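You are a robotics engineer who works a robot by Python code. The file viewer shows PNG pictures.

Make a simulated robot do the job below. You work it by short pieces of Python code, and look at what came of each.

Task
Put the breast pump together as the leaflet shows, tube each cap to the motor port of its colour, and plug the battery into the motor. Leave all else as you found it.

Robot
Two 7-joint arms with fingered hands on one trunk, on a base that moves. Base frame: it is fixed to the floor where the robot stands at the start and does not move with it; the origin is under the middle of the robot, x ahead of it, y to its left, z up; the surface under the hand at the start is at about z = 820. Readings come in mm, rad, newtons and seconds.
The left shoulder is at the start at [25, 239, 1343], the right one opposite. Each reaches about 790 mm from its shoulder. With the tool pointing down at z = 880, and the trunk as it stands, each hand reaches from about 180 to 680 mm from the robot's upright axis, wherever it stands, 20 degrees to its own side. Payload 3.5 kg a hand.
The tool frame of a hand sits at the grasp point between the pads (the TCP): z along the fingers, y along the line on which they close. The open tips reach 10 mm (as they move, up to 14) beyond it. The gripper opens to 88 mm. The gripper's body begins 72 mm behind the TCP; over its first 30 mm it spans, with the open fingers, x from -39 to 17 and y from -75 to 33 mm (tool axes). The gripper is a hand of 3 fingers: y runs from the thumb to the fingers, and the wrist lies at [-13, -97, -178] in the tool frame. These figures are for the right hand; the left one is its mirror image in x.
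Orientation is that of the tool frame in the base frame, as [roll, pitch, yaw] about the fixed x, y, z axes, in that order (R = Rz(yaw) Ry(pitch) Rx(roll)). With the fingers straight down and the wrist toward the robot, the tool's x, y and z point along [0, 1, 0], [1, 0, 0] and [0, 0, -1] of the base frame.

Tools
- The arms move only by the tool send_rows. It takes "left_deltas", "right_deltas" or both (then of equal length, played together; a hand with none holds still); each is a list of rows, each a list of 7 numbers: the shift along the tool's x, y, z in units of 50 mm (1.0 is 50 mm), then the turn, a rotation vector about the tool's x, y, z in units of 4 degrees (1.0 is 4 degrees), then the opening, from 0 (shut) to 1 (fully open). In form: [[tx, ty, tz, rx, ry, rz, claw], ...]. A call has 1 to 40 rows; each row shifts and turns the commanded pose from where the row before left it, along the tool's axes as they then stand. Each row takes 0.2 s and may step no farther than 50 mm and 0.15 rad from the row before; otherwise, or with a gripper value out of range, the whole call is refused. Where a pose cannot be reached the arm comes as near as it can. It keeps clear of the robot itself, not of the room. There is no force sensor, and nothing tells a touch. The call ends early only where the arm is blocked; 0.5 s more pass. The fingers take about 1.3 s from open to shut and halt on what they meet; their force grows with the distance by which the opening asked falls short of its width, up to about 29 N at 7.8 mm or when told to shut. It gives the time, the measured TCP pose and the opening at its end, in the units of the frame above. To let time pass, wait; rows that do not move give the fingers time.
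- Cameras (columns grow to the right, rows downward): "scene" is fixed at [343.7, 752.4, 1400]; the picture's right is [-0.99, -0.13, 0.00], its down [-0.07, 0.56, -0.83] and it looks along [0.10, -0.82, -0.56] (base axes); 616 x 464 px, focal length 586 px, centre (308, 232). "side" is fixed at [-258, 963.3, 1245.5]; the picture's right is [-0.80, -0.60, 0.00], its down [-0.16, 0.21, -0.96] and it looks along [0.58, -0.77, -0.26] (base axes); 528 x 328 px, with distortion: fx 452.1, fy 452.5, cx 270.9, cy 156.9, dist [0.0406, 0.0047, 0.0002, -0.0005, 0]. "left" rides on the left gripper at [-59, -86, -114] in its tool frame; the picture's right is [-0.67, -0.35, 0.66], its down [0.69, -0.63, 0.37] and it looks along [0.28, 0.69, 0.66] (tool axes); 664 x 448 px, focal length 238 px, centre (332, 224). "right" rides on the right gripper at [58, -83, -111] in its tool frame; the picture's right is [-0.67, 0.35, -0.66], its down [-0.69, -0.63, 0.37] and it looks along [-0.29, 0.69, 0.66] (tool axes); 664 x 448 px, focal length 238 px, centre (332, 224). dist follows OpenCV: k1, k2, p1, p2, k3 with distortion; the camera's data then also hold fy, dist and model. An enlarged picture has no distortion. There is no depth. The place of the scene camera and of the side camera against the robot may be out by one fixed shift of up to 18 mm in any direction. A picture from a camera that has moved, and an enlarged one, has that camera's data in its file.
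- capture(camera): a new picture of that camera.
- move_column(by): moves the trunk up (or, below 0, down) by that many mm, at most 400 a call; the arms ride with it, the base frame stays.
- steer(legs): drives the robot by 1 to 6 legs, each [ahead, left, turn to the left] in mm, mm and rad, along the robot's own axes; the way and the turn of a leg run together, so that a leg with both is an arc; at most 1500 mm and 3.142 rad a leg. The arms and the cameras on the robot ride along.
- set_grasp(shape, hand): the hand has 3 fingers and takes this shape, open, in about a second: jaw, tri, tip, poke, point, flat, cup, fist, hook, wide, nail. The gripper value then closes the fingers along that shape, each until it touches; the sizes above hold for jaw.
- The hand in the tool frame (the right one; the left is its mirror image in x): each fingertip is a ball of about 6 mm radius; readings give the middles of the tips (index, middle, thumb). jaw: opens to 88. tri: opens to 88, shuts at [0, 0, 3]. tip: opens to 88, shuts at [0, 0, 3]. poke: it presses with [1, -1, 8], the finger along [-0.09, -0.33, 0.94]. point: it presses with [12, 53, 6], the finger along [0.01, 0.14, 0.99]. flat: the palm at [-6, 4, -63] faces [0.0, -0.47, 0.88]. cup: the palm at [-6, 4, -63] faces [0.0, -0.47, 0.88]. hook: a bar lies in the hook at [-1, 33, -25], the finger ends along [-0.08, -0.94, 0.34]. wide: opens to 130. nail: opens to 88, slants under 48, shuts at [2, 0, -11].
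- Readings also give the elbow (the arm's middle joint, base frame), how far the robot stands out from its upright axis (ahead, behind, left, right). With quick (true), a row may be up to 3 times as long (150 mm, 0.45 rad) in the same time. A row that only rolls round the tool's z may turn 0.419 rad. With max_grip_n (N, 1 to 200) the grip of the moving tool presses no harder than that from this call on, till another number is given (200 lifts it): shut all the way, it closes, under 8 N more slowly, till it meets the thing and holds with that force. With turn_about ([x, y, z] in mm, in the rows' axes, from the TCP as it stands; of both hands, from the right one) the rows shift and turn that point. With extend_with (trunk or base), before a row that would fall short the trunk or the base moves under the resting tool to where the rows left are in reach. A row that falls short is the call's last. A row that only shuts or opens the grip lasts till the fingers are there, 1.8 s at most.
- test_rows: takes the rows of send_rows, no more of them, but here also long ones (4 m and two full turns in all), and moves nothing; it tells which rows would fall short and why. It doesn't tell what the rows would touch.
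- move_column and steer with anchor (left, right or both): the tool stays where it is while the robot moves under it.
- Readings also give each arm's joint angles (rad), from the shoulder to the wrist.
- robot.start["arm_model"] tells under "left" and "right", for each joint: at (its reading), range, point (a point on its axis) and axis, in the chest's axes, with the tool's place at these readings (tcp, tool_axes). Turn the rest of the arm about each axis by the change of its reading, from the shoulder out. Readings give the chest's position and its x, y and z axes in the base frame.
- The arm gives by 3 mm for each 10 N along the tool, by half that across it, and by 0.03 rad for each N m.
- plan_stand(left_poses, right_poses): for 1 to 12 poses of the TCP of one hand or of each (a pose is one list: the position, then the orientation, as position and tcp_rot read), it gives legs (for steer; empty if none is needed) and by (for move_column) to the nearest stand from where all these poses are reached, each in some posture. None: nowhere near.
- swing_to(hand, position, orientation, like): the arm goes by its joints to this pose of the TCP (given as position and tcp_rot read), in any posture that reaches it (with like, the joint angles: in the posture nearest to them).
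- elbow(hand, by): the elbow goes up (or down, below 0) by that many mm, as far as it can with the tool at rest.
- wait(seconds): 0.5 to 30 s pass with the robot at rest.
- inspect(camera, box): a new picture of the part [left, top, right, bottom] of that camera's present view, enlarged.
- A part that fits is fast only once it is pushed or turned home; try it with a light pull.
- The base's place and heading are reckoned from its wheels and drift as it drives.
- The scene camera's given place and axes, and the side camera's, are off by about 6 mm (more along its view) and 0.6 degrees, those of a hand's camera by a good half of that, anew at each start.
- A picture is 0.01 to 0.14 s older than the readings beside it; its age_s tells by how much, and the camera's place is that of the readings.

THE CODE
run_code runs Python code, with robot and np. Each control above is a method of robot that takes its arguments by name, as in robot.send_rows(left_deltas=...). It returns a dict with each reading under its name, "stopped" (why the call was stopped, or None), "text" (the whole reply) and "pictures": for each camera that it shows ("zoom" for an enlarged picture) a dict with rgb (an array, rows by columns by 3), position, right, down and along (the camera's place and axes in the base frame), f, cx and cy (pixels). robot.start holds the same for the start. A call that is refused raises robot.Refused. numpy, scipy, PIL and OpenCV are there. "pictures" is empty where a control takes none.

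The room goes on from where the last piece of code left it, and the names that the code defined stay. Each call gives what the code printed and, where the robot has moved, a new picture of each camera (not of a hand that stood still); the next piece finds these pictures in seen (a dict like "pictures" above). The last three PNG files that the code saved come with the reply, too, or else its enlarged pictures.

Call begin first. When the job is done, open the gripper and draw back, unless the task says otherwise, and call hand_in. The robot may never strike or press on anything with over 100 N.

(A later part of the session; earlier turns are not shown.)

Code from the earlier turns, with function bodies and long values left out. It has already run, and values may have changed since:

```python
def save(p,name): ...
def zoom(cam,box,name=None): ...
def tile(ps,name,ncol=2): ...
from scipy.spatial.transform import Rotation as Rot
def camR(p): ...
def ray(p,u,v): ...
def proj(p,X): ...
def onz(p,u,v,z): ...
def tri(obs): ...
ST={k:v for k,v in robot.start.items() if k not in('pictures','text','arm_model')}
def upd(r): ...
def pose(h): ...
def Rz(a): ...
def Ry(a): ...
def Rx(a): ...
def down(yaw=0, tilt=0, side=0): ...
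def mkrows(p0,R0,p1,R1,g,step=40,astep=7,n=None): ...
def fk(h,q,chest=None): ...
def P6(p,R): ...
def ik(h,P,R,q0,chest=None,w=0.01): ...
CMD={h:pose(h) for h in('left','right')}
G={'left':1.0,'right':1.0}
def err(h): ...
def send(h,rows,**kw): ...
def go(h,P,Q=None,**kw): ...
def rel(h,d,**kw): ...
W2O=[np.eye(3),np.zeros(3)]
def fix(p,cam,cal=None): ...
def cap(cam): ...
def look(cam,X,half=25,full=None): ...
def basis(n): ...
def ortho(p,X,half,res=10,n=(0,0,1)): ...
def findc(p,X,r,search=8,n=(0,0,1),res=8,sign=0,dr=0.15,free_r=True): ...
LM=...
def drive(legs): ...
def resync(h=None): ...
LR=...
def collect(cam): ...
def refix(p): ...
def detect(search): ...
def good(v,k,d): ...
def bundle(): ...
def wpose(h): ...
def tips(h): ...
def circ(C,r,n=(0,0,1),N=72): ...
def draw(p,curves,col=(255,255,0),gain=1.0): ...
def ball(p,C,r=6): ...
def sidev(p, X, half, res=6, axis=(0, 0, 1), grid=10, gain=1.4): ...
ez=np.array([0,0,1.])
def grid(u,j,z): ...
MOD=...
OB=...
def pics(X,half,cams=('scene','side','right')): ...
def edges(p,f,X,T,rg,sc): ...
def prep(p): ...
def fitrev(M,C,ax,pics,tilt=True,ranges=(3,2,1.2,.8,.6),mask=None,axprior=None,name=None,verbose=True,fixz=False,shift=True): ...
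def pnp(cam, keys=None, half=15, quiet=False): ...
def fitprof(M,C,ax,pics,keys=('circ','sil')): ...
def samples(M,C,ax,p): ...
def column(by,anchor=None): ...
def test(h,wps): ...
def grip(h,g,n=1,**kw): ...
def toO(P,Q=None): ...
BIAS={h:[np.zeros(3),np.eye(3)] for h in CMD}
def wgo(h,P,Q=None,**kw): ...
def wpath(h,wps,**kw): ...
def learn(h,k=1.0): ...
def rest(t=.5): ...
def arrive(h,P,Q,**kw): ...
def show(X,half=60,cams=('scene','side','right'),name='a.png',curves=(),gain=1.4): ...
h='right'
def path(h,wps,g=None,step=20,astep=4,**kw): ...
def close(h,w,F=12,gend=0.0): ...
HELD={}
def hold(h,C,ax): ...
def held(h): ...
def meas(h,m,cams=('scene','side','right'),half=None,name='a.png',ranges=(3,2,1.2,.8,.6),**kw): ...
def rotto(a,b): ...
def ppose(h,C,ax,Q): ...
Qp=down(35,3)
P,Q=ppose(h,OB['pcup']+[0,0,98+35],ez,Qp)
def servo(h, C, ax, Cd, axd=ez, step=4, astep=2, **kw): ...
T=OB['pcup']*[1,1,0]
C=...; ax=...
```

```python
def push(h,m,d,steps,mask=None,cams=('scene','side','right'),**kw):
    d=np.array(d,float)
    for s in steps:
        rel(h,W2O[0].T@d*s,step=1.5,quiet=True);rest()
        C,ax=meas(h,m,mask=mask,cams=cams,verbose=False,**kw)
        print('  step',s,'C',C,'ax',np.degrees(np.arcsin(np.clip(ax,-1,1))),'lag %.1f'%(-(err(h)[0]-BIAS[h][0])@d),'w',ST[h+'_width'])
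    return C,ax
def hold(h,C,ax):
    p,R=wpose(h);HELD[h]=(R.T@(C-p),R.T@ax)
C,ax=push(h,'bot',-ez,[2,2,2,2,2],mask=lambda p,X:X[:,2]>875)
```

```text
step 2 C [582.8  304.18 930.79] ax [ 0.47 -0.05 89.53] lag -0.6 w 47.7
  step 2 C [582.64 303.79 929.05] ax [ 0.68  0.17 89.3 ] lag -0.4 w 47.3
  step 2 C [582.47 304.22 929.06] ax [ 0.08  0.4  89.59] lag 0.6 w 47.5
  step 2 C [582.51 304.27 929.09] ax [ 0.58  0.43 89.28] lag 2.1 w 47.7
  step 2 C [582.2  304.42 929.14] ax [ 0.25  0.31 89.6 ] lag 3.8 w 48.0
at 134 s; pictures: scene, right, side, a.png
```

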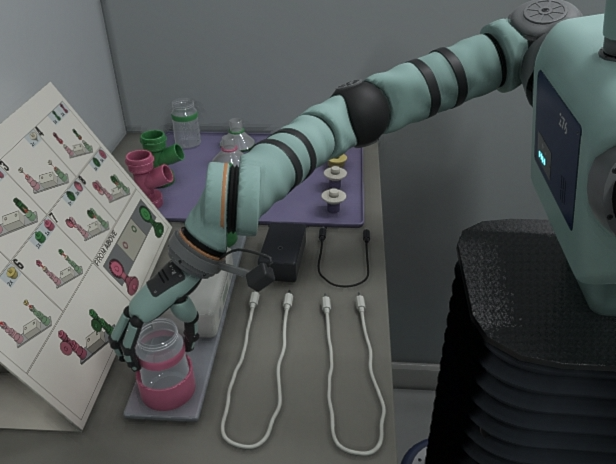

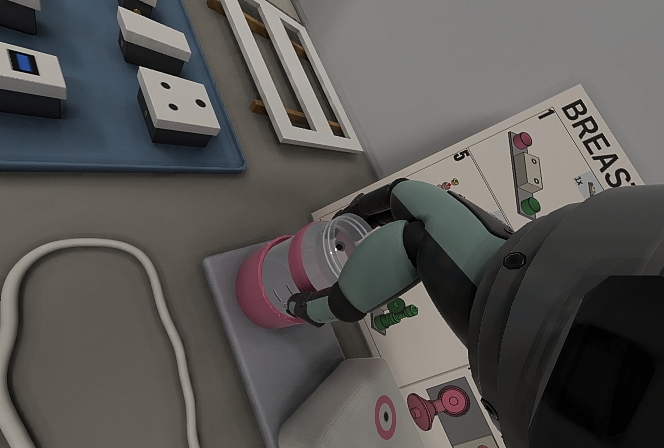

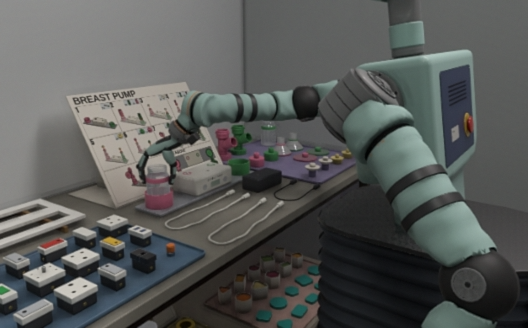

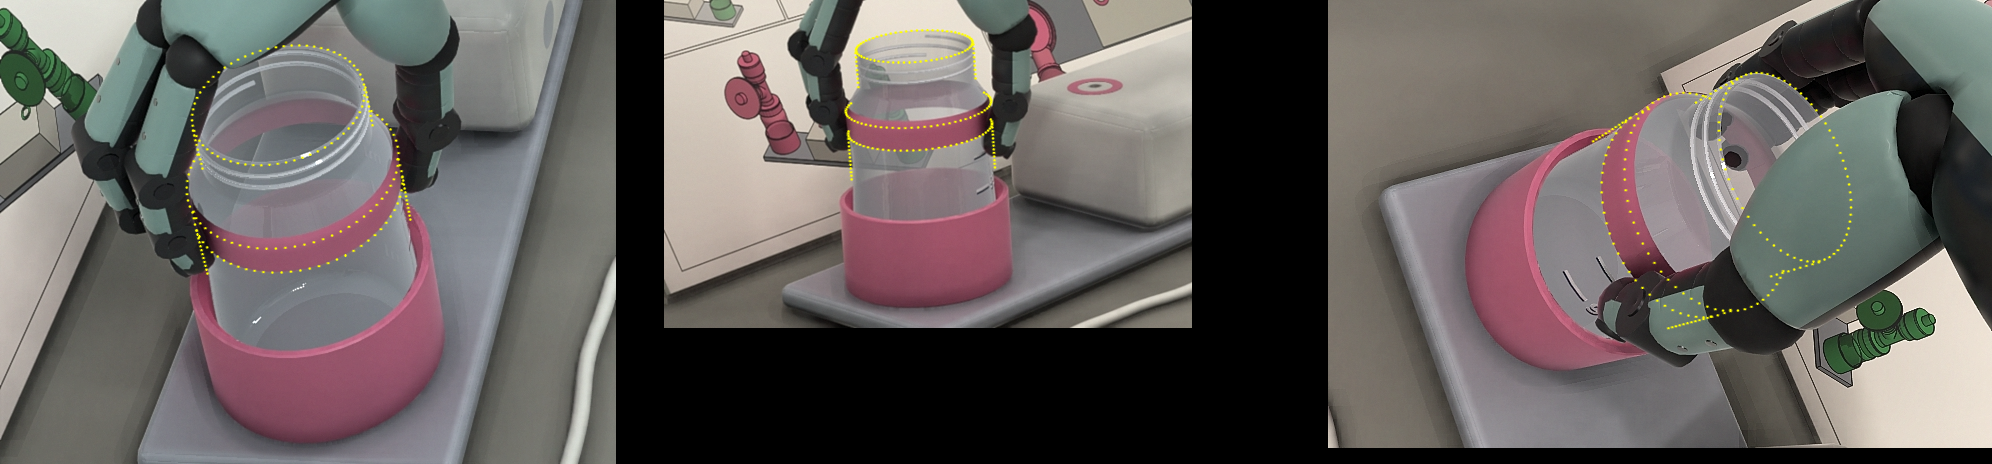

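```python
C,ax=push(h,'bot',ez,[4,2,2,1.5],mask=lambda p,X:X[:,2]>875)
def chk(keys=('pport','gport','mport'),cam='scene'):
    f=cap(cam)
    for k in keys:
        d=findc(look(cam,LM[k],15,f),LM[k],LR[k][0],5,sign=LR[k][1],dr=.08,res=6);print(k,(d['C']-LM[k])[:2],round(d['score'],1),end=' | ')
    print()
chk();chk(cam='side')
```

```text
step 4 C [582.18 304.35 929.11] ax [ 0.34  0.21 89.6 ] lag -0.5 w 48.0
  step 2 C [582.53 303.92 929.  ] ax [ 0.66  0.43 89.21] lag -0.4 w 48.0
  step 2 C [582.34 304.35 931.06] ax [-1.06  1.01 88.54] lag 0.7 w 47.6
  step 1.5 C [582.33 304.6  932.4 ] ax [-0.48  1.09 88.81] lag -0.0 w 47.6
pport [-4.68  5.33] 1.9 | gport [-2.28 -2.14] 0.6 | mport [-0.08  0.14] 2.6 | 
pport [ 0.22 -0.28] 2.4 | gport [ 0.09 -0.13] 2.7 | mport [-0.07  0.07] 2.5 |
at 138 s; pictures: scene, right, side, a.png
```

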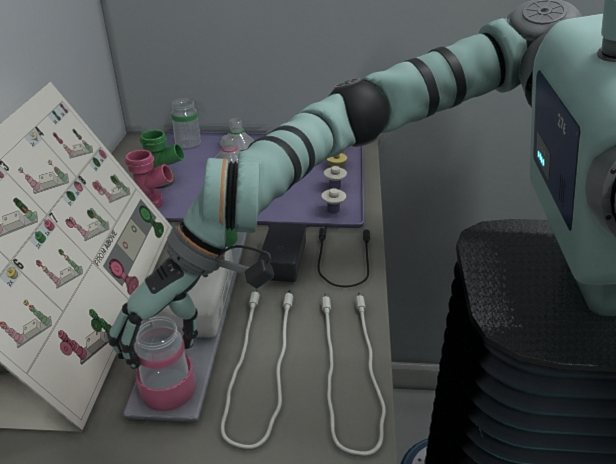

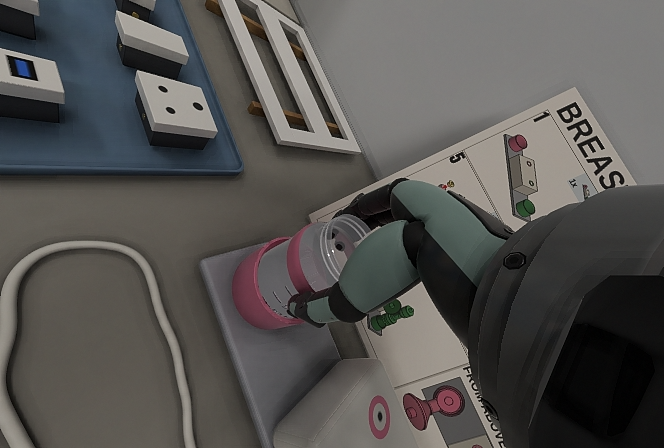

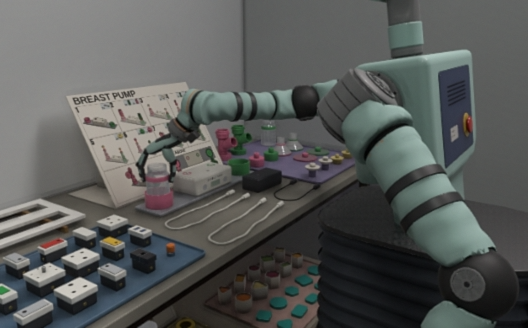

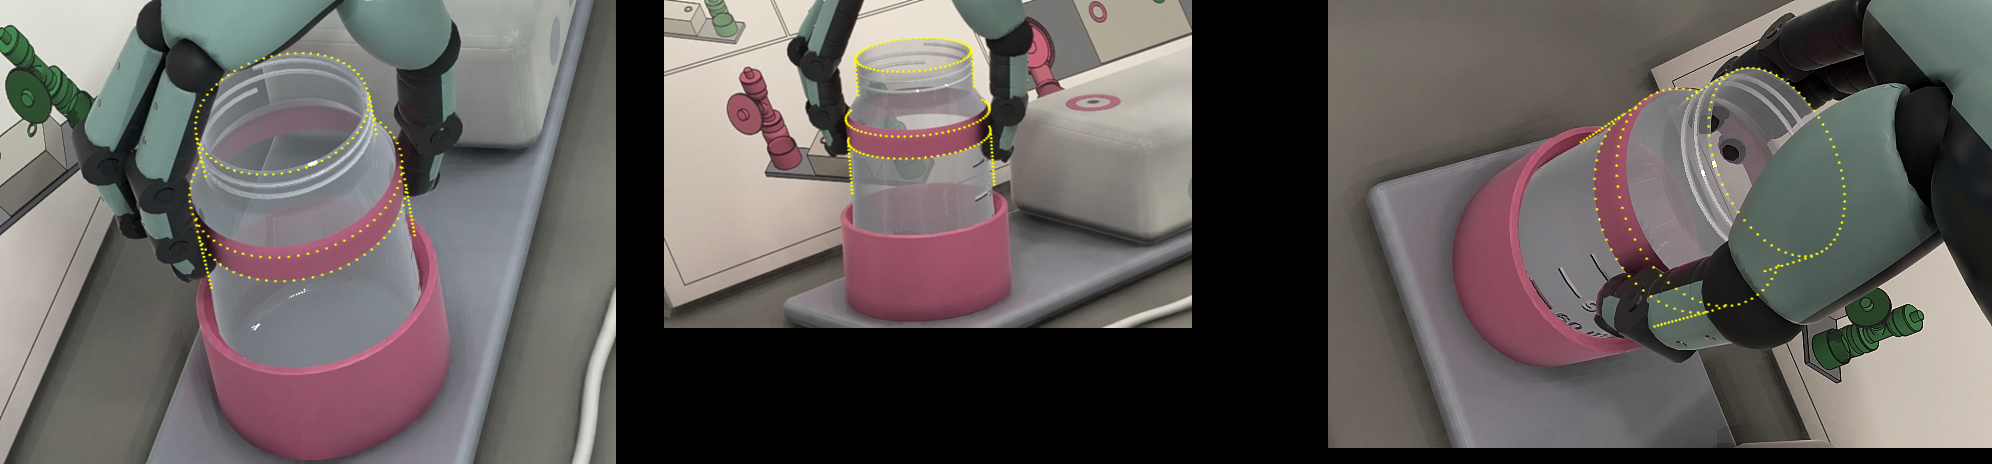

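```python
grip(h,0,2,max_grip_n=25);rest()
mk=lambda p,X:X[:,2]>875
C,ax=meas(h,'bot',mask=mk)
servo(h,C,ax,T+[0,0,931]);C,ax=meas(h,'bot',mask=mk)
servo(h,C,ax,T+[0,0,930]);C,ax=meas(h,'bot',mask=mk)
C,ax=push(h,'bot',-ez,[3,4,4],mask=mk)
C,ax=push(h,'bot',ez,[8,3,2],mask=mk)
```

```text
right width 42.2 [[5.3, 30.2, 3.1], [-9.7, 29.6, 3.7], [1.1, -29.7, 2.2]]
bot C [581.97 304.51 932.06] tilt [-0.92  0.19] | inl [('scene', 172, 105), ('side', 168, 89), ('right', 105, 82)] sh [ 0.39 -1.17  0.01]
bot C [584.18 303.19 930.85] tilt [ 0.7  -0.09] | inl [('scene', 171, 105), ('side', 171, 98), ('right', 103, 67)] sh [ 0.04 -0.41 -0.02]
bot C [582.9  303.11 929.74] tilt [-0.05  0.32] | inl [('scene', 167, 100), ('side', 173, 96), ('right', 100, 63)] sh [ 0.08 -0.31  0.21]
  step 3 C [582.7  302.89 928.95] ax [ 0.18  0.31 89.64] lag 1.5 w 41.6
  step 4 C [582.41 302.99 928.92] ax [-0.15  0.35 89.62] lag 3.9 w 41.6
  step 4 C [582.33 303.19 929.05] ax [-0.04  0.5  89.5 ] lag 7.2 w 41.7
  step 8 C [582.93 304.5  929.01] ax [ 0.38  0.18 89.58] lag -0.7 w 41.6
  step 3 C [582.99 303.41 930.31] ax [ 0.34 -0.71 89.21] lag -0.7 w 41.3
  step 2 C [582.6  303.61 932.56] ax [-0.   -0.53 89.47] lag -0.2 w 41.3
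at 150 s; pictures: scene, right, side, a.png
```

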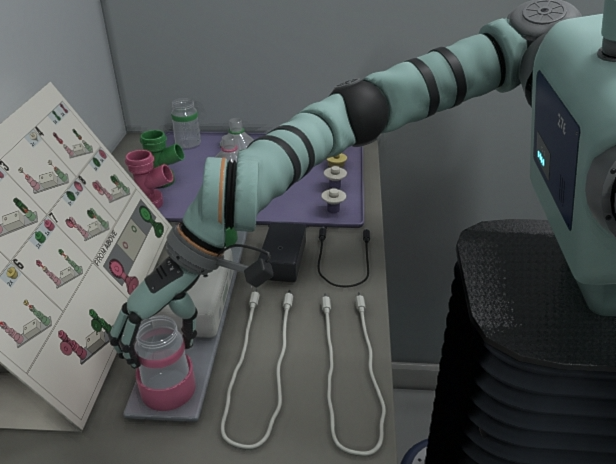

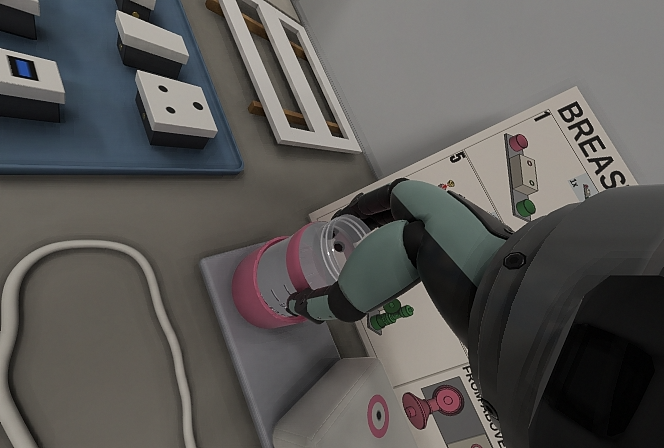

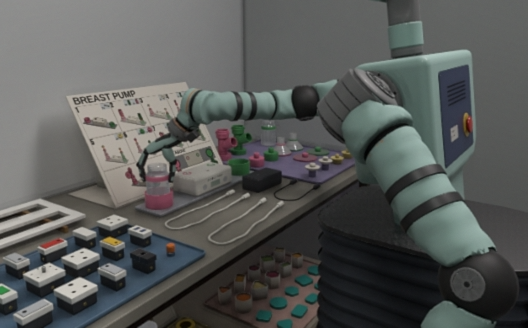

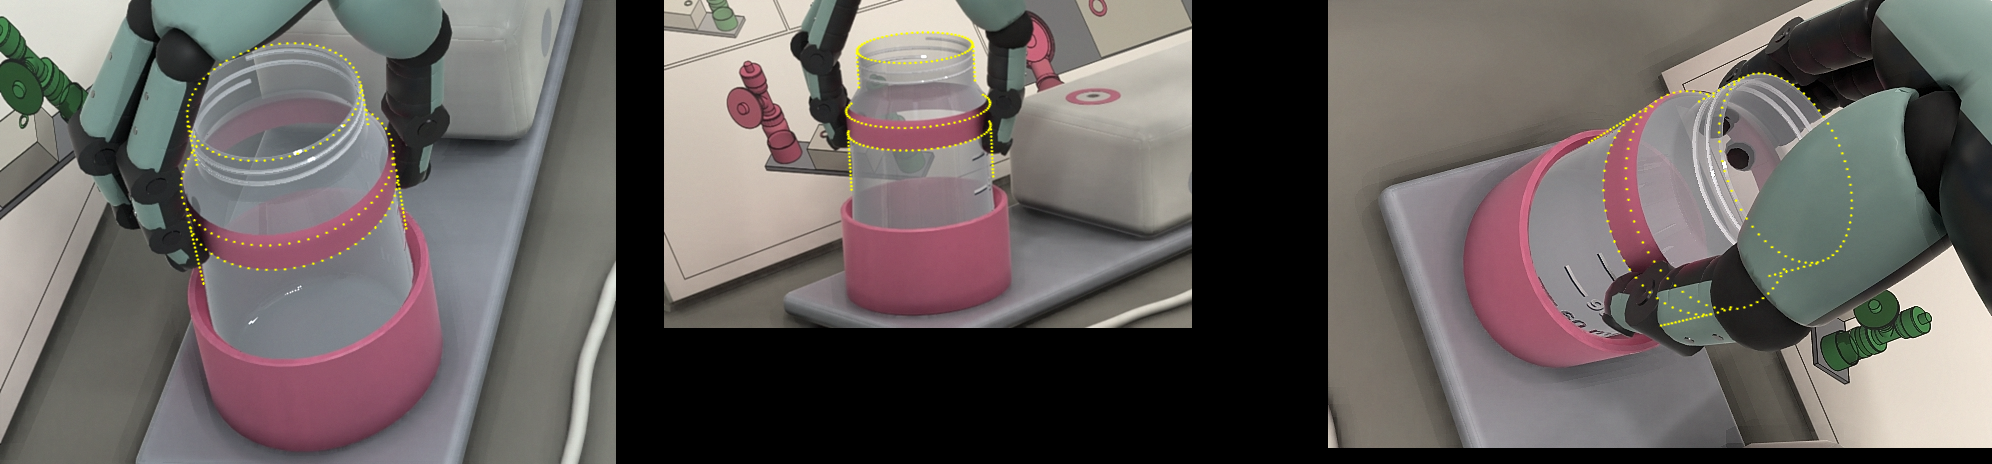

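```python
def release(h,g1,w,n=5):
    g0=max(0,(w-8)/87.5)
    send(h,[[0,0,0,0,0,0,float(g)] for g in np.linspace(g0,g1,n)]+[[0,0,0,0,0,0,float(g1)]]);G[h]=g1;print(h,'open',ST[h+'_width'])
def where(m,C,ax=ez,cams=('scene','side','right'),name='a.png',half=None,**kw):
    M=MOD[m];L=M['prof'][0][0]+M['prof'][-1][0];half=half or max(abs(M['prof'][0][0]-M['prof'][-1][0])/2+12,max(r for _,r in M['prof'])+8)
    C,ax,vis=fitrev(M,C,ax,pics(np.array(C)+np.array(ax)*L/2,half,cams),name=m,**kw);tile(vis,name,len(vis) if len(vis)<4 else 2);return C,ax
servo(h,C,ax,T+[0,0,928.5]);C,ax=meas(h,'bot',mask=mk)
release(h,.88,50,8)
rel(h,[0,0,50],step=6);rel(h,[0,0,60],step=15);rest()
AS={}
AS['pbot'],_=where('bot',T+[0,0,929],mask=mk)
```

```text
bot C [582.87 303.86 929.05] tilt [-0.14 -0.04] | inl [('scene', 168, 109), ('side', 163, 95), ('right', 100, 80)] sh [-0.07  0.17  0.24]
right open 76.1
right at [580.5 303.8 945.5] err [-0.85  0.96 -1.48] [ 0.13  0.1  -0.04] w 76.1 elb [384.3, -28.4, 1090.3]
right at [ 580.3  302.2 1005.8] err [-1.05 -0.64 -1.18] [ 0.13  0.1  -0.04] w 76.1 elb [388.9, -24.3, 1120.9]
bot C [583.08 303.9  928.98] tilt [ 0.29 -0.46] | inl [('scene', 178, 113), ('side', 164, 94), ('right', 186, 112)] sh [-0.13 -0.83 -0.09]
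at 158 s; pictures: scene, right, side, a.png
```

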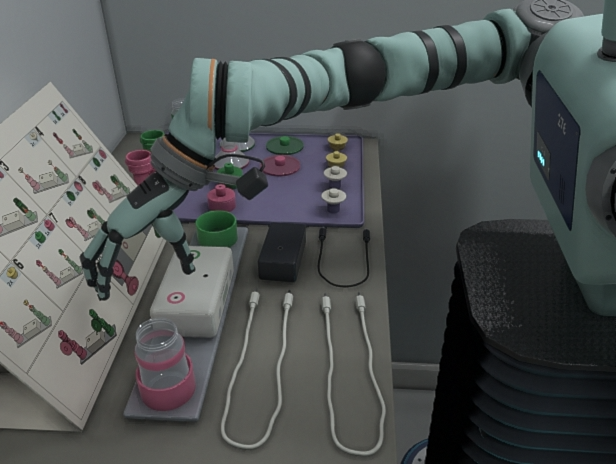

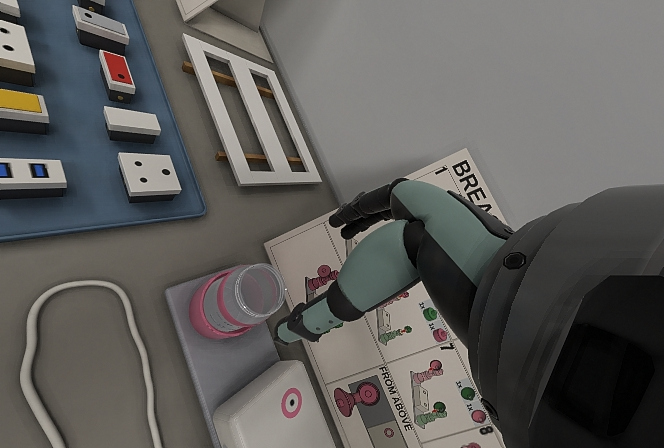

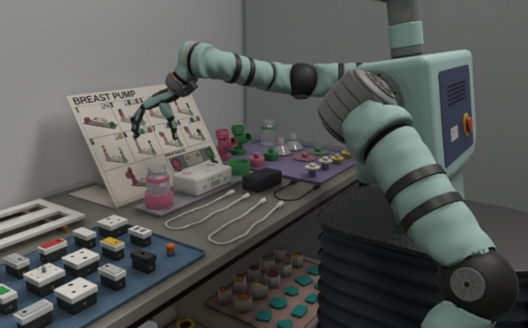

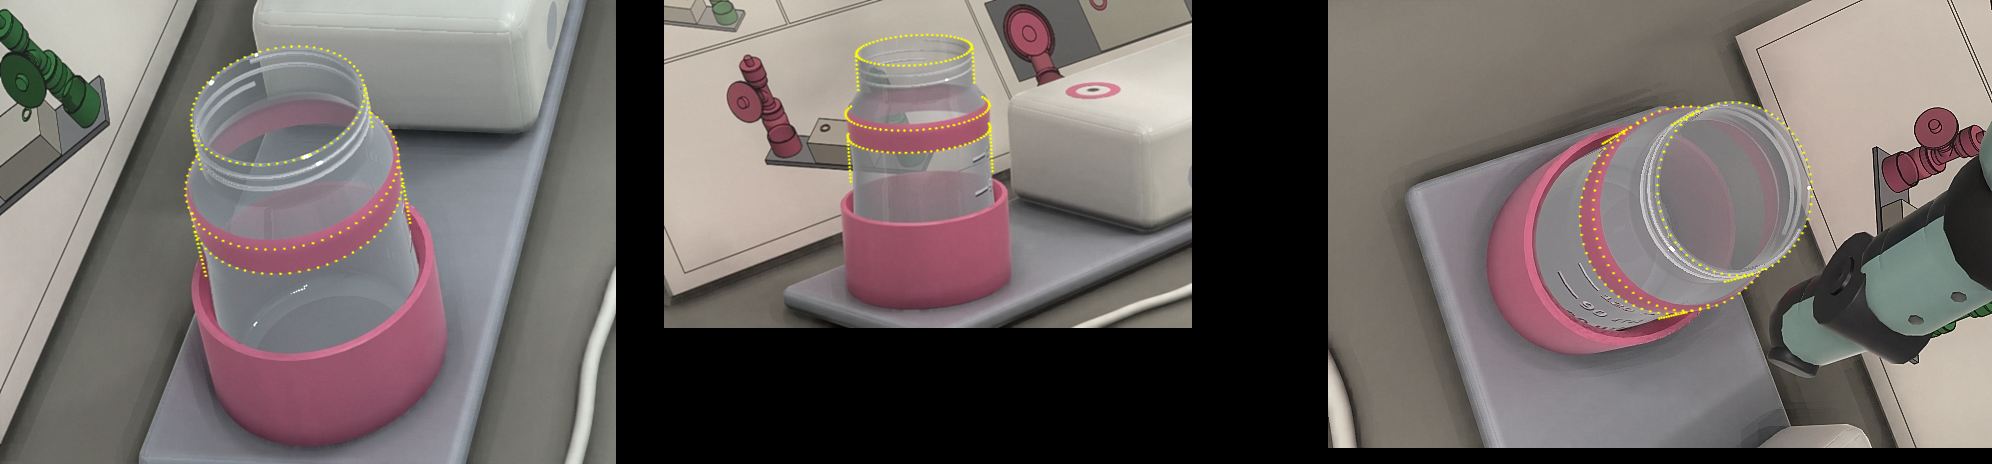

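```python
wpath(h,[([570,150,1040],down(25,3)),([620,-100,1040],down(10,5))])
Q=down(-12,8);Pg=OB['gbot']*[1,1,0]+[0,0,890]+Q[:,0]*1.5
wgo(h,[700,-250,1020],down(-5,8))
wgo(h,[745,-330,1000],Q,step=15)
arrive(h,Pg+[0,0,75],Q,step=8)
show(Pg+[0,0,30],80);print(ST['right_joint angles'])
```

```text
right at [ 619.8 -100.5 1039.4] err [ 0.02 -0.63 -0.79] [-0.02  0.29 -0.07] w 76.1 elb [349.6, -346.1, 1107.0]
right at [ 698.7 -248.8 1018.3] err [-1.08  1.07 -1.89] [ 0.16  0.36 -0.02] w 76.1 elb [328.9, -370.2, 1091.6]
right at [ 742.9 -331.1  998.4] err [-1.88 -1.23 -1.79] [0.18 0.29 0.05] w 76.1 elb [343.1, -355.5, 1093.0]
right arrived [ 768.  -376.   965.4] off [ 0.44 -1.18  0.4 ] [-0.42  0.21 -0.19] elb [361.3, -330.2, 1089.6]
[1.265, 0.97, -0.567, 0.766, 1.251, -1.162, 0.557]
at 171 s; pictures: scene, right, side, a.png
```

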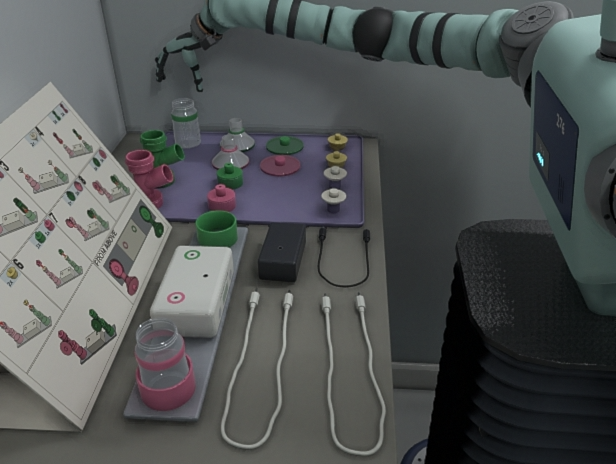

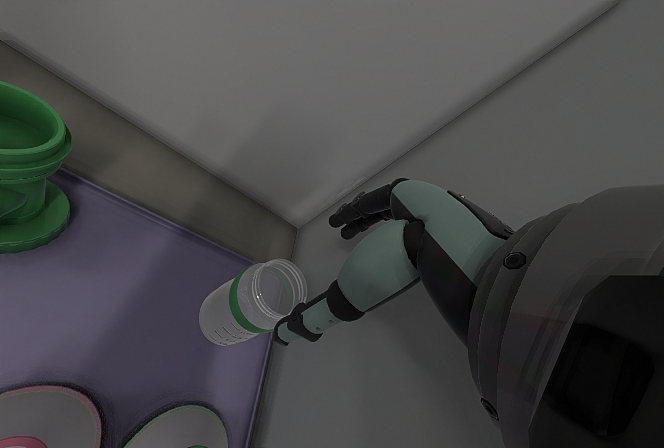

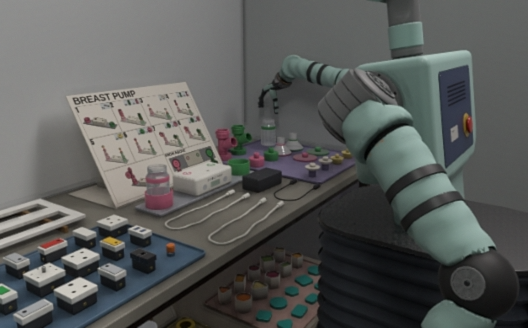

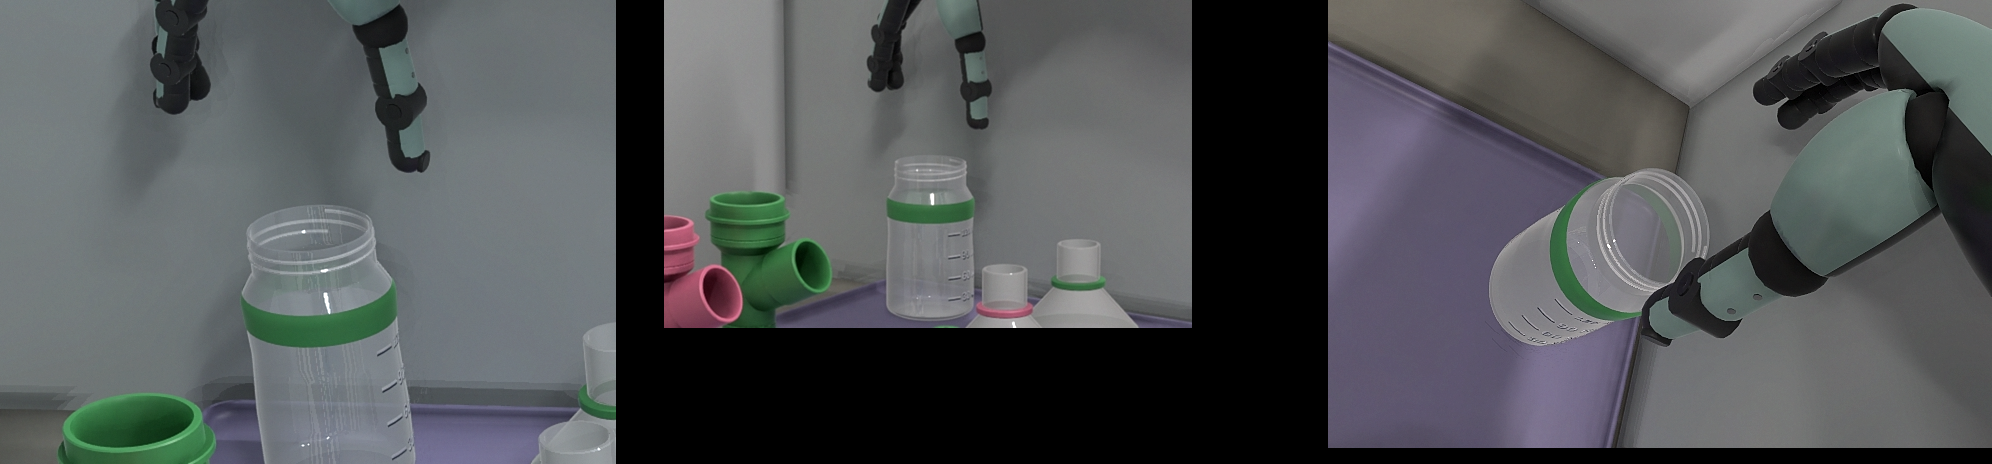

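```python
Pg[2]=887
wgo(h,Pg+[0,0,25],Q,step=6)
arrive(h,Pg,Q,step=5)
show(Pg,60,name='b.png')
close(h,56,12);hold(h,OB['gbot'],ez)
rel(h,[0,0,20],step=5);wgo(h,[745,-340,1010],step=10);rest()
meas(h,'bot');print(ST['right_width'])
```

```text
right at [ 766.6 -374.2  912.5] err [-0.49  0.41  0.01] [ 0.09  0.13 -0.3 ] w 76.1 elb [357.6, -330.7, 1062.8]
right arrived [ 769.  -374.8  888.5] off [1.44 0.02 1.5 ] [ 0.14 -0.15  0.21] elb [360.6, -324.5, 1054.7]
right closed 49.6 [[5.2, 29.7, 3.2], [-9.3, 30.5, 3.5], [-0.1, -31.8, 2.8]]
right at [ 768.  -376.7  908.6] err [-0.06 -0.87 -0.89] [ 0.34 -0.04 -0.09] w 49.6 elb [361.2, -326.4, 1061.5]
right at [ 743.7 -341.8 1011.7] err [-1.08 -0.78 -0.04] [ 0.19  0.35 -0.15] w 49.6 elb [344.4, -354.5, 1096.6]
bot C [ 744.2  -342.64 1044.03] tilt [-0.8   0.76] | inl [('scene', 210, 132), ('side', 185, 115), ('right', 158, 117)] sh [-0.9  -0.47  0.37]
49.6
at 184 s; pictures: scene, right, side, b.png, a.png
```

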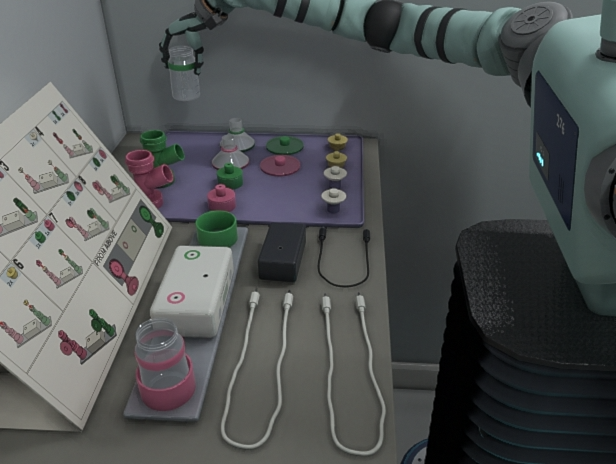

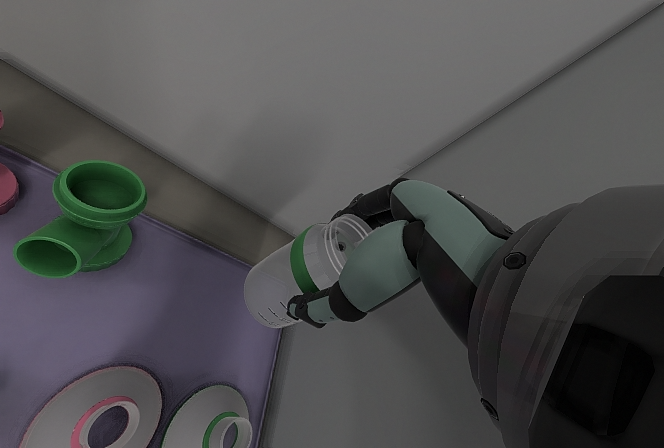

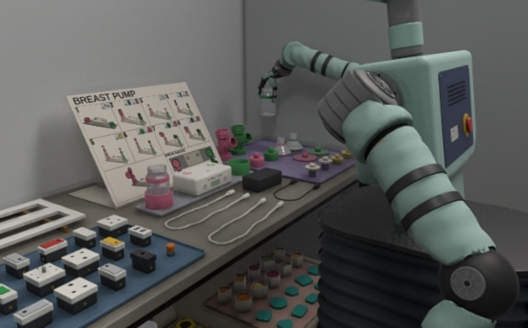

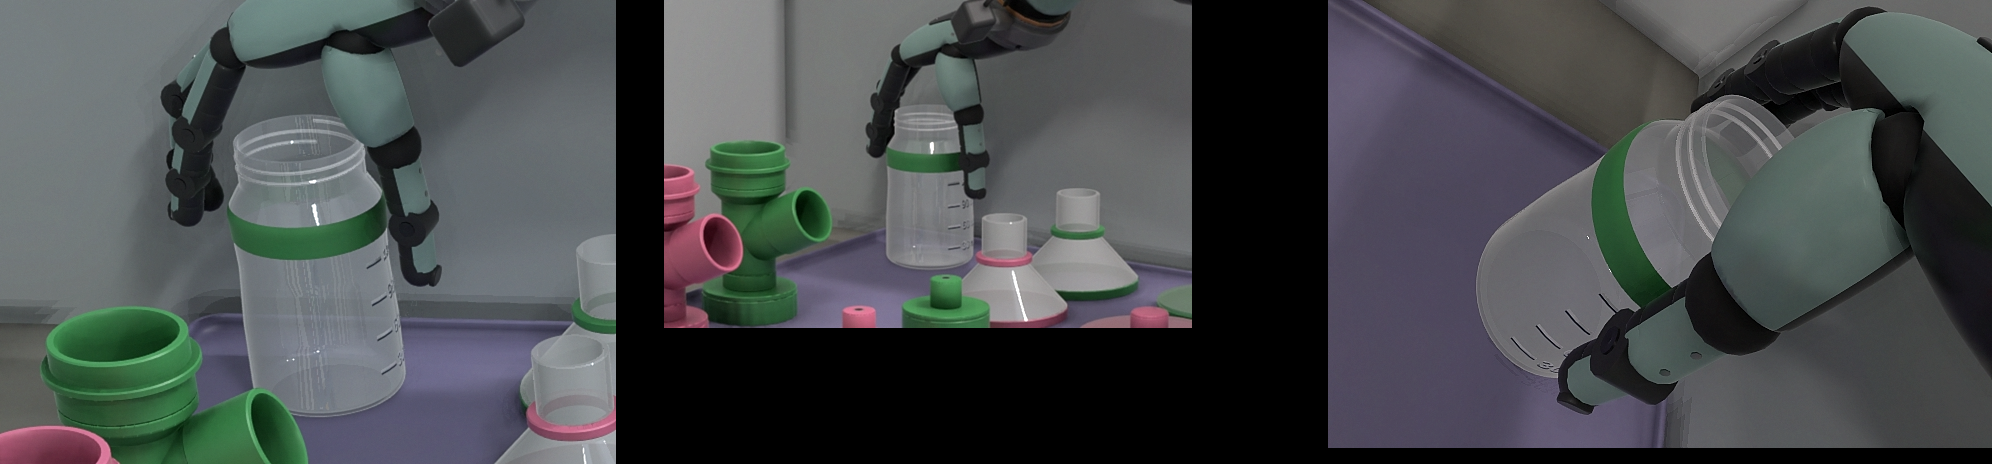

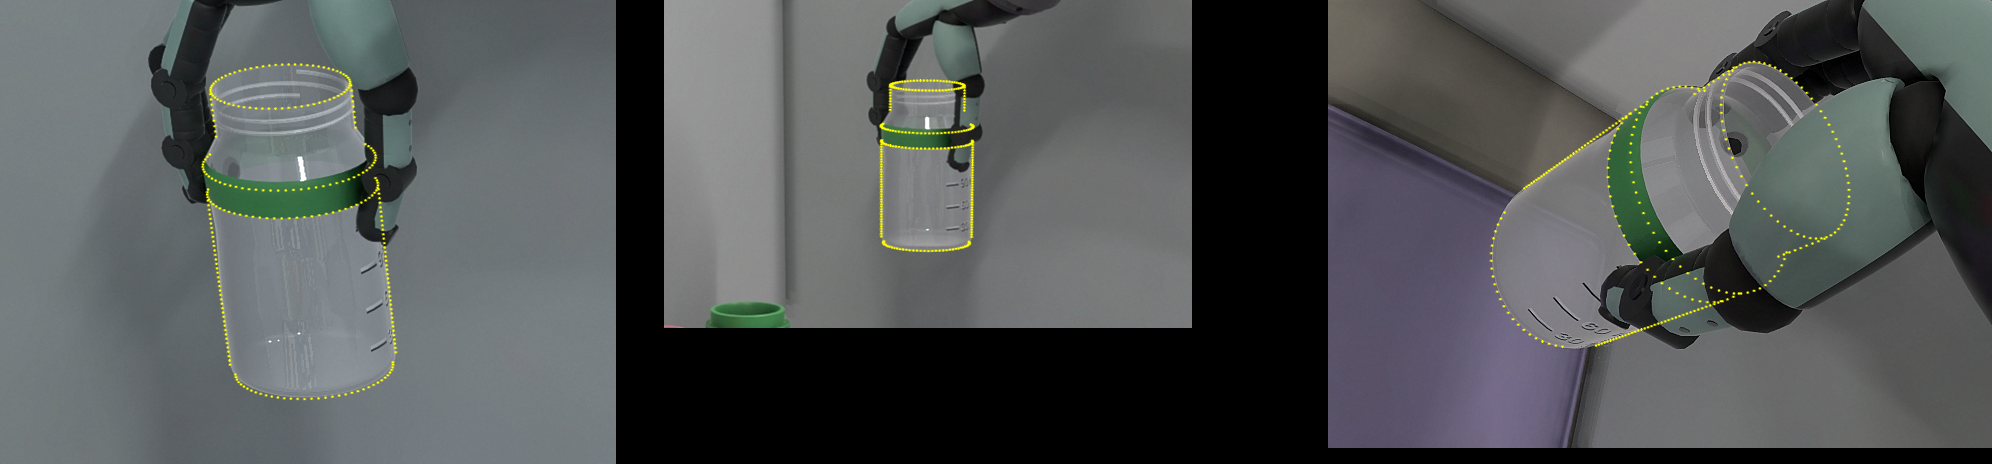

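```python
def elb(h,by):
    r=upd(robot.elbow(hand=h,by=by));print('elbow',ST[h+'_elbow'],ST[h+'_joint angles'],err(h))
elb(h,-35)
wpath(h,[([690,-230,1020],down(0,8)),([620,-80,1020],down(10,8))])
T=OB['gcup']*[1,1,0]
P,Q=ppose(h,T+[0,0,866.5+98+30],ez,down(12,8))
wgo(h,P+[0,0,40],Q)
arrive(h,P,Q,step=8)
C,ax=meas(h,'bot')
servo(h,C,ax,T+[0,0,866.5+98+8]);C,ax=meas(h,'bot')
servo(h,C,ax,T+[0,0,866.5+98+3]);C,ax=meas(h,'bot')
if np.linalg.norm((C-ax*98-T)[:2])<1.3:
    servo(h,C,ax,T+[0,0,932]);C,ax=meas(h,'bot',mask=mk)
    servo(h,C,ax,T+[0,0,930]);C,ax=meas(h,'bot',mask=mk)
```

```text
elbow [354.9, -335.9, 1066.9] [1.169, 0.925, -0.246, 1.059, 1.14, -1.513, 0.74] (array([-1.18,  1.02, -1.94]), array([ 0.31,  0.38, -0.15]))
right at [ 620.1  -80.9 1021.8] err [0.32 0.12 0.06] [-0.31  0.09  0.01] w 48.7 elb [362.9, -304.6, 1025.5]
right at [ 602.4  -16.2 1002.2] err [-0.69 -0.58 -1.63] [-0.04  0.41 -0.2 ] w 48.7 elb [373.2, -268.6, 1019.8]
right arrived [605.  -14.9 962.4] off [ 1.68 -0.3   0.3 ] [-0.24 -0.01 -0.01] elb [360.8, -276.1, 994.9]
bot C [606.64 -18.85 994.87] tilt [ 0.16 -2.23] | inl [('scene', 226, 155), ('side', 191, 123), ('right', 158, 101)] sh [ 0.01 -0.24  0.64]
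bot C [604.07 -15.67 972.23] tilt [ 0.06 -0.29] | inl [('scene', 237, 135), ('side', 194, 123), ('right', 153, 111)] sh [ 0.59 -0.31  0.51]
bot C [604.14 -15.64 967.46] tilt [-0.07  0.33] | inl [('scene', 238, 136), ('side', 205, 136), ('right', 160, 125)] sh [-0.87 -0.29 -0.63]
bot C [603.31 -13.26 933.1 ] tilt [-0.67  1.98] | inl [('scene', 172, 105), ('side', 144, 91), ('right', 97, 66)] sh [ 0.38 -0.28  0.51]
bot C [605.32 -15.92 929.57] tilt [ 0.2  -0.02] | inl [('scene', 164, 101), ('side', 149, 96), ('right', 94, 65)] sh [-0.11 -0.1   0.  ]
at 201 s; pictures: scene, right, side, a.png
```

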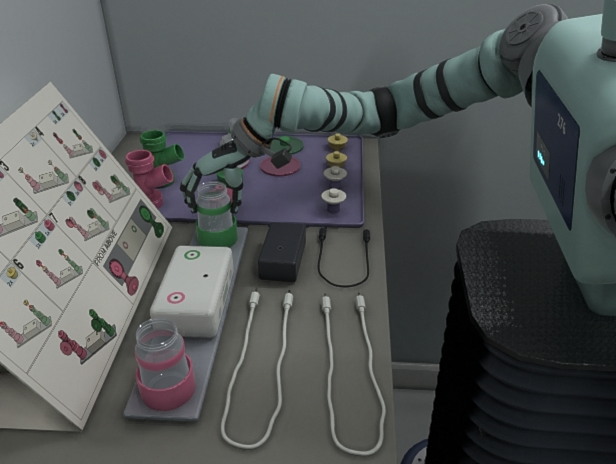

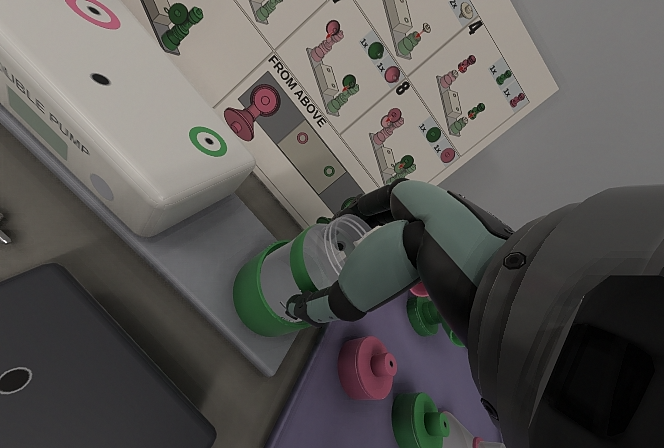

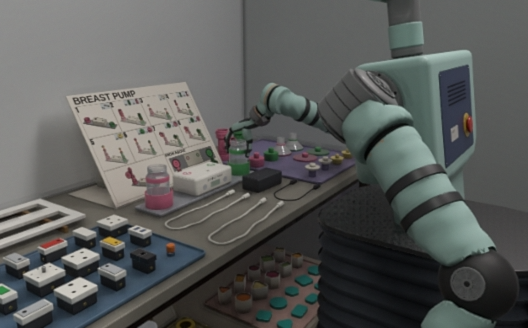

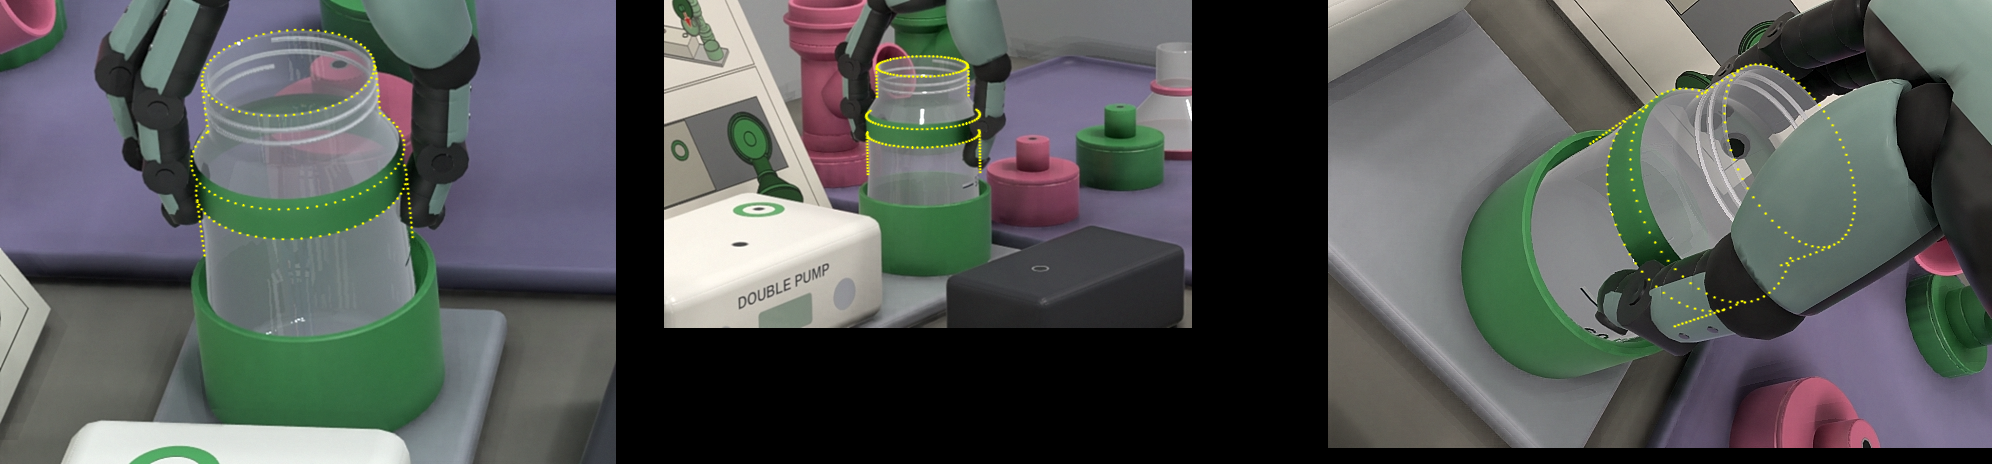

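```python
servo(h,C,ax,T+[0,0,928.5]);C,ax=meas(h,'bot',mask=mk)
C,ax=push(h,'bot',-ez,[3,-2.5],mask=mk)
release(h,.88,52,8)
rel(h,[0,0,50],step=6);rel(h,[0,0,50],step=15);rest()
AS['gbot'],_=where('bot',T+[0,0,929],mask=mk)
AS['pbot'],_=where('bot',AS['pbot'],mask=mk,cams=('scene','side'),name='b.png');chk()
```

```text
bot C [605.36 -15.44 929.5 ] tilt [0.16 0.24] | inl [('scene', 169, 102), ('side', 142, 87), ('right', 98, 67)] sh [-0.15 -0.16 -0.02]
  step 3 C [604.99 -15.81 929.32] ax [ 0.39  0.17 89.58] lag 2.5 w 48.6
  step -2.5 C [604.91 -15.92 929.37] ax [ 0.63  0.21 89.34] lag 0.3 w 48.4
right open 77.1
right at [601.8 -14.7 944.4] err [-1.94 -1.47 -0.56] [-0.32  0.26 -0.33] w 77.2 elb [360.4, -273.9, 987.0]
right at [603.5 -13.6 994.2] err [-0.24 -0.37 -0.76] [-0.32  0.26 -0.33] w 77.2 elb [375.4, -271.1, 1016.2]
bot C [605.1  -16.37 929.12] tilt [1.03 0.03] | inl [('scene', 171, 110), ('side', 148, 77), ('right', 182, 120)] sh [-0.06 -0.14 -0.01]
bot C [583.02 304.05 928.97] tilt [0.1  0.21] | inl [('scene', 180, 129), ('side', 172, 109)] sh []
pport [-0.04  0.01] 4.8 | gport [0.01 0.01] 4.6 | mport [-0.01 -0.02] 4.8 |
at 211 s; pictures: scene, right, side, a.png, b.png
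```

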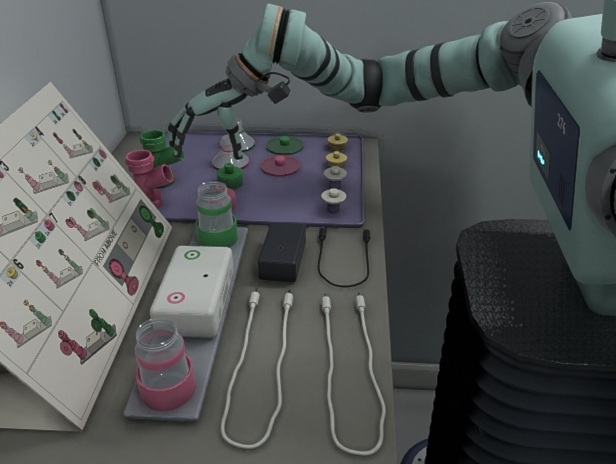

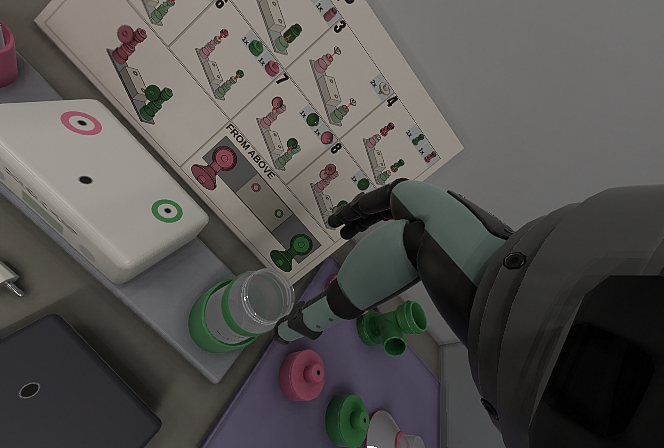

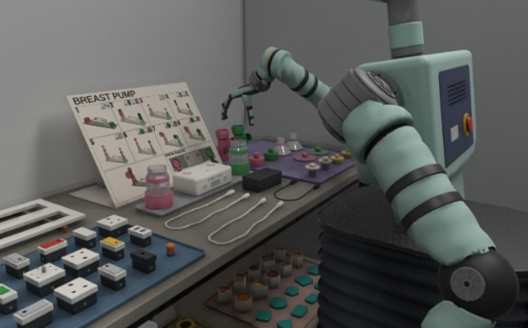

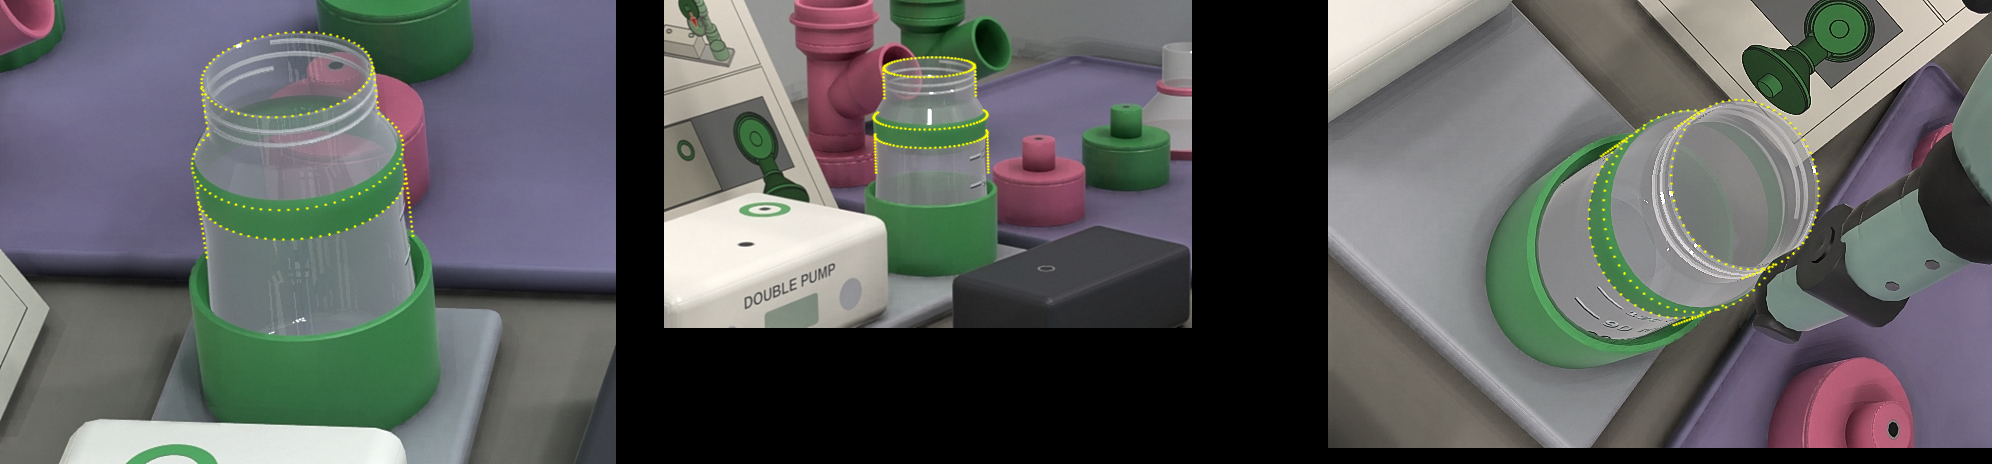

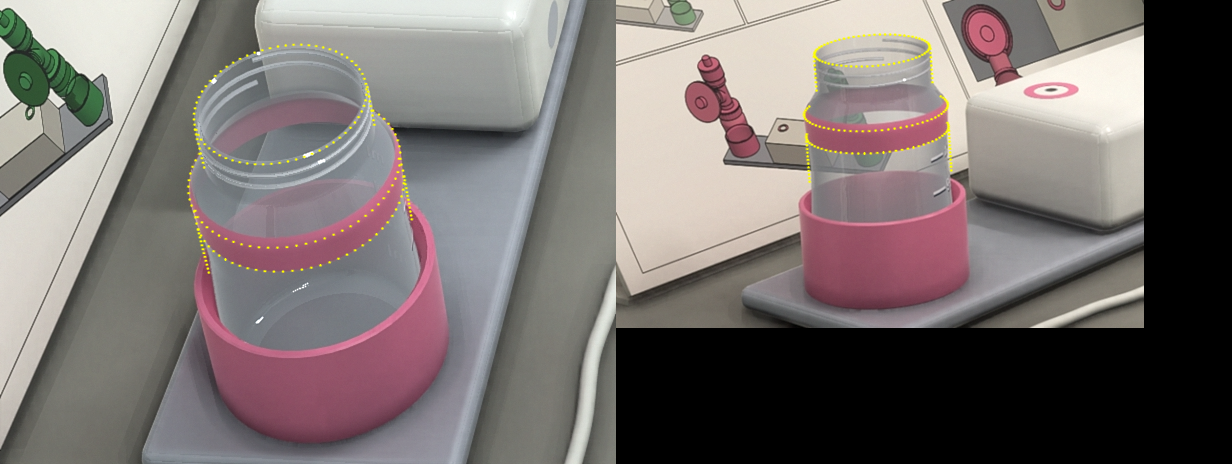

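```python
def column(by,anchor='right'):
    b={k:[x.copy() for x in v] for k,v in BIAS.items()}
    r=upd(robot.move_column(by=by,**({'anchor':anchor} if anchor else {})));rest();resync()
    for k in BIAS: BIAS[k]=[np.zeros(3),np.eye(3)]
    print('chest',ST['chest position'],r['stopped'],ST['right_position'],ST['right_elbow'],ST['left_position'],ST['trunk travel left (down, up)'])
wgo(h,[560,-110,1010],down(10,0))
column(130)
for t in(0,5,10): print('pcup',t,test('right',[([560,100,1020],down(20,t)),(OB['pcup']+[0,0,130],down(35,t)),(OB['pcup']+[0,0,70],down(35,t))])[:130])
print(test('right',[([422,-142,950],down(10,0)),([422,-142,863],down(10,0))]))
print(ST['right_joint angles'])
```

```text
right at [ 561.4 -109.4 1008.9] err [ 0.95  0.57 -1.08] [-0.22  0.13  0.12] w 77.2 elb [338.3, -345.9, 1037.7]
chest [7.3, 70.5, 1256.3] None [560.2, -109.7, 1008.0] [268.2, -321.4, 1092.5] [83.7, 519.2, 661.1] [-331.0, 123.0]
pcup 0 right hand would fall short: row 10, 11, 12 (row 10: the arm would meet the robot's body; short by 13.0 mm and 0.017 rad; the last
pcup 5 right hand would fall short: row 11, 12 (row 11: the arm would meet the robot's body; short by 9.0 mm and 0.0 rad; the last pose i
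pcup 10 every row is in reach
every row is in reach
[0.681, 0.717, -0.464, 1.833, 1.147, -1.728, 1.127]
at 216 s; pictures: scene, right, left, side
```

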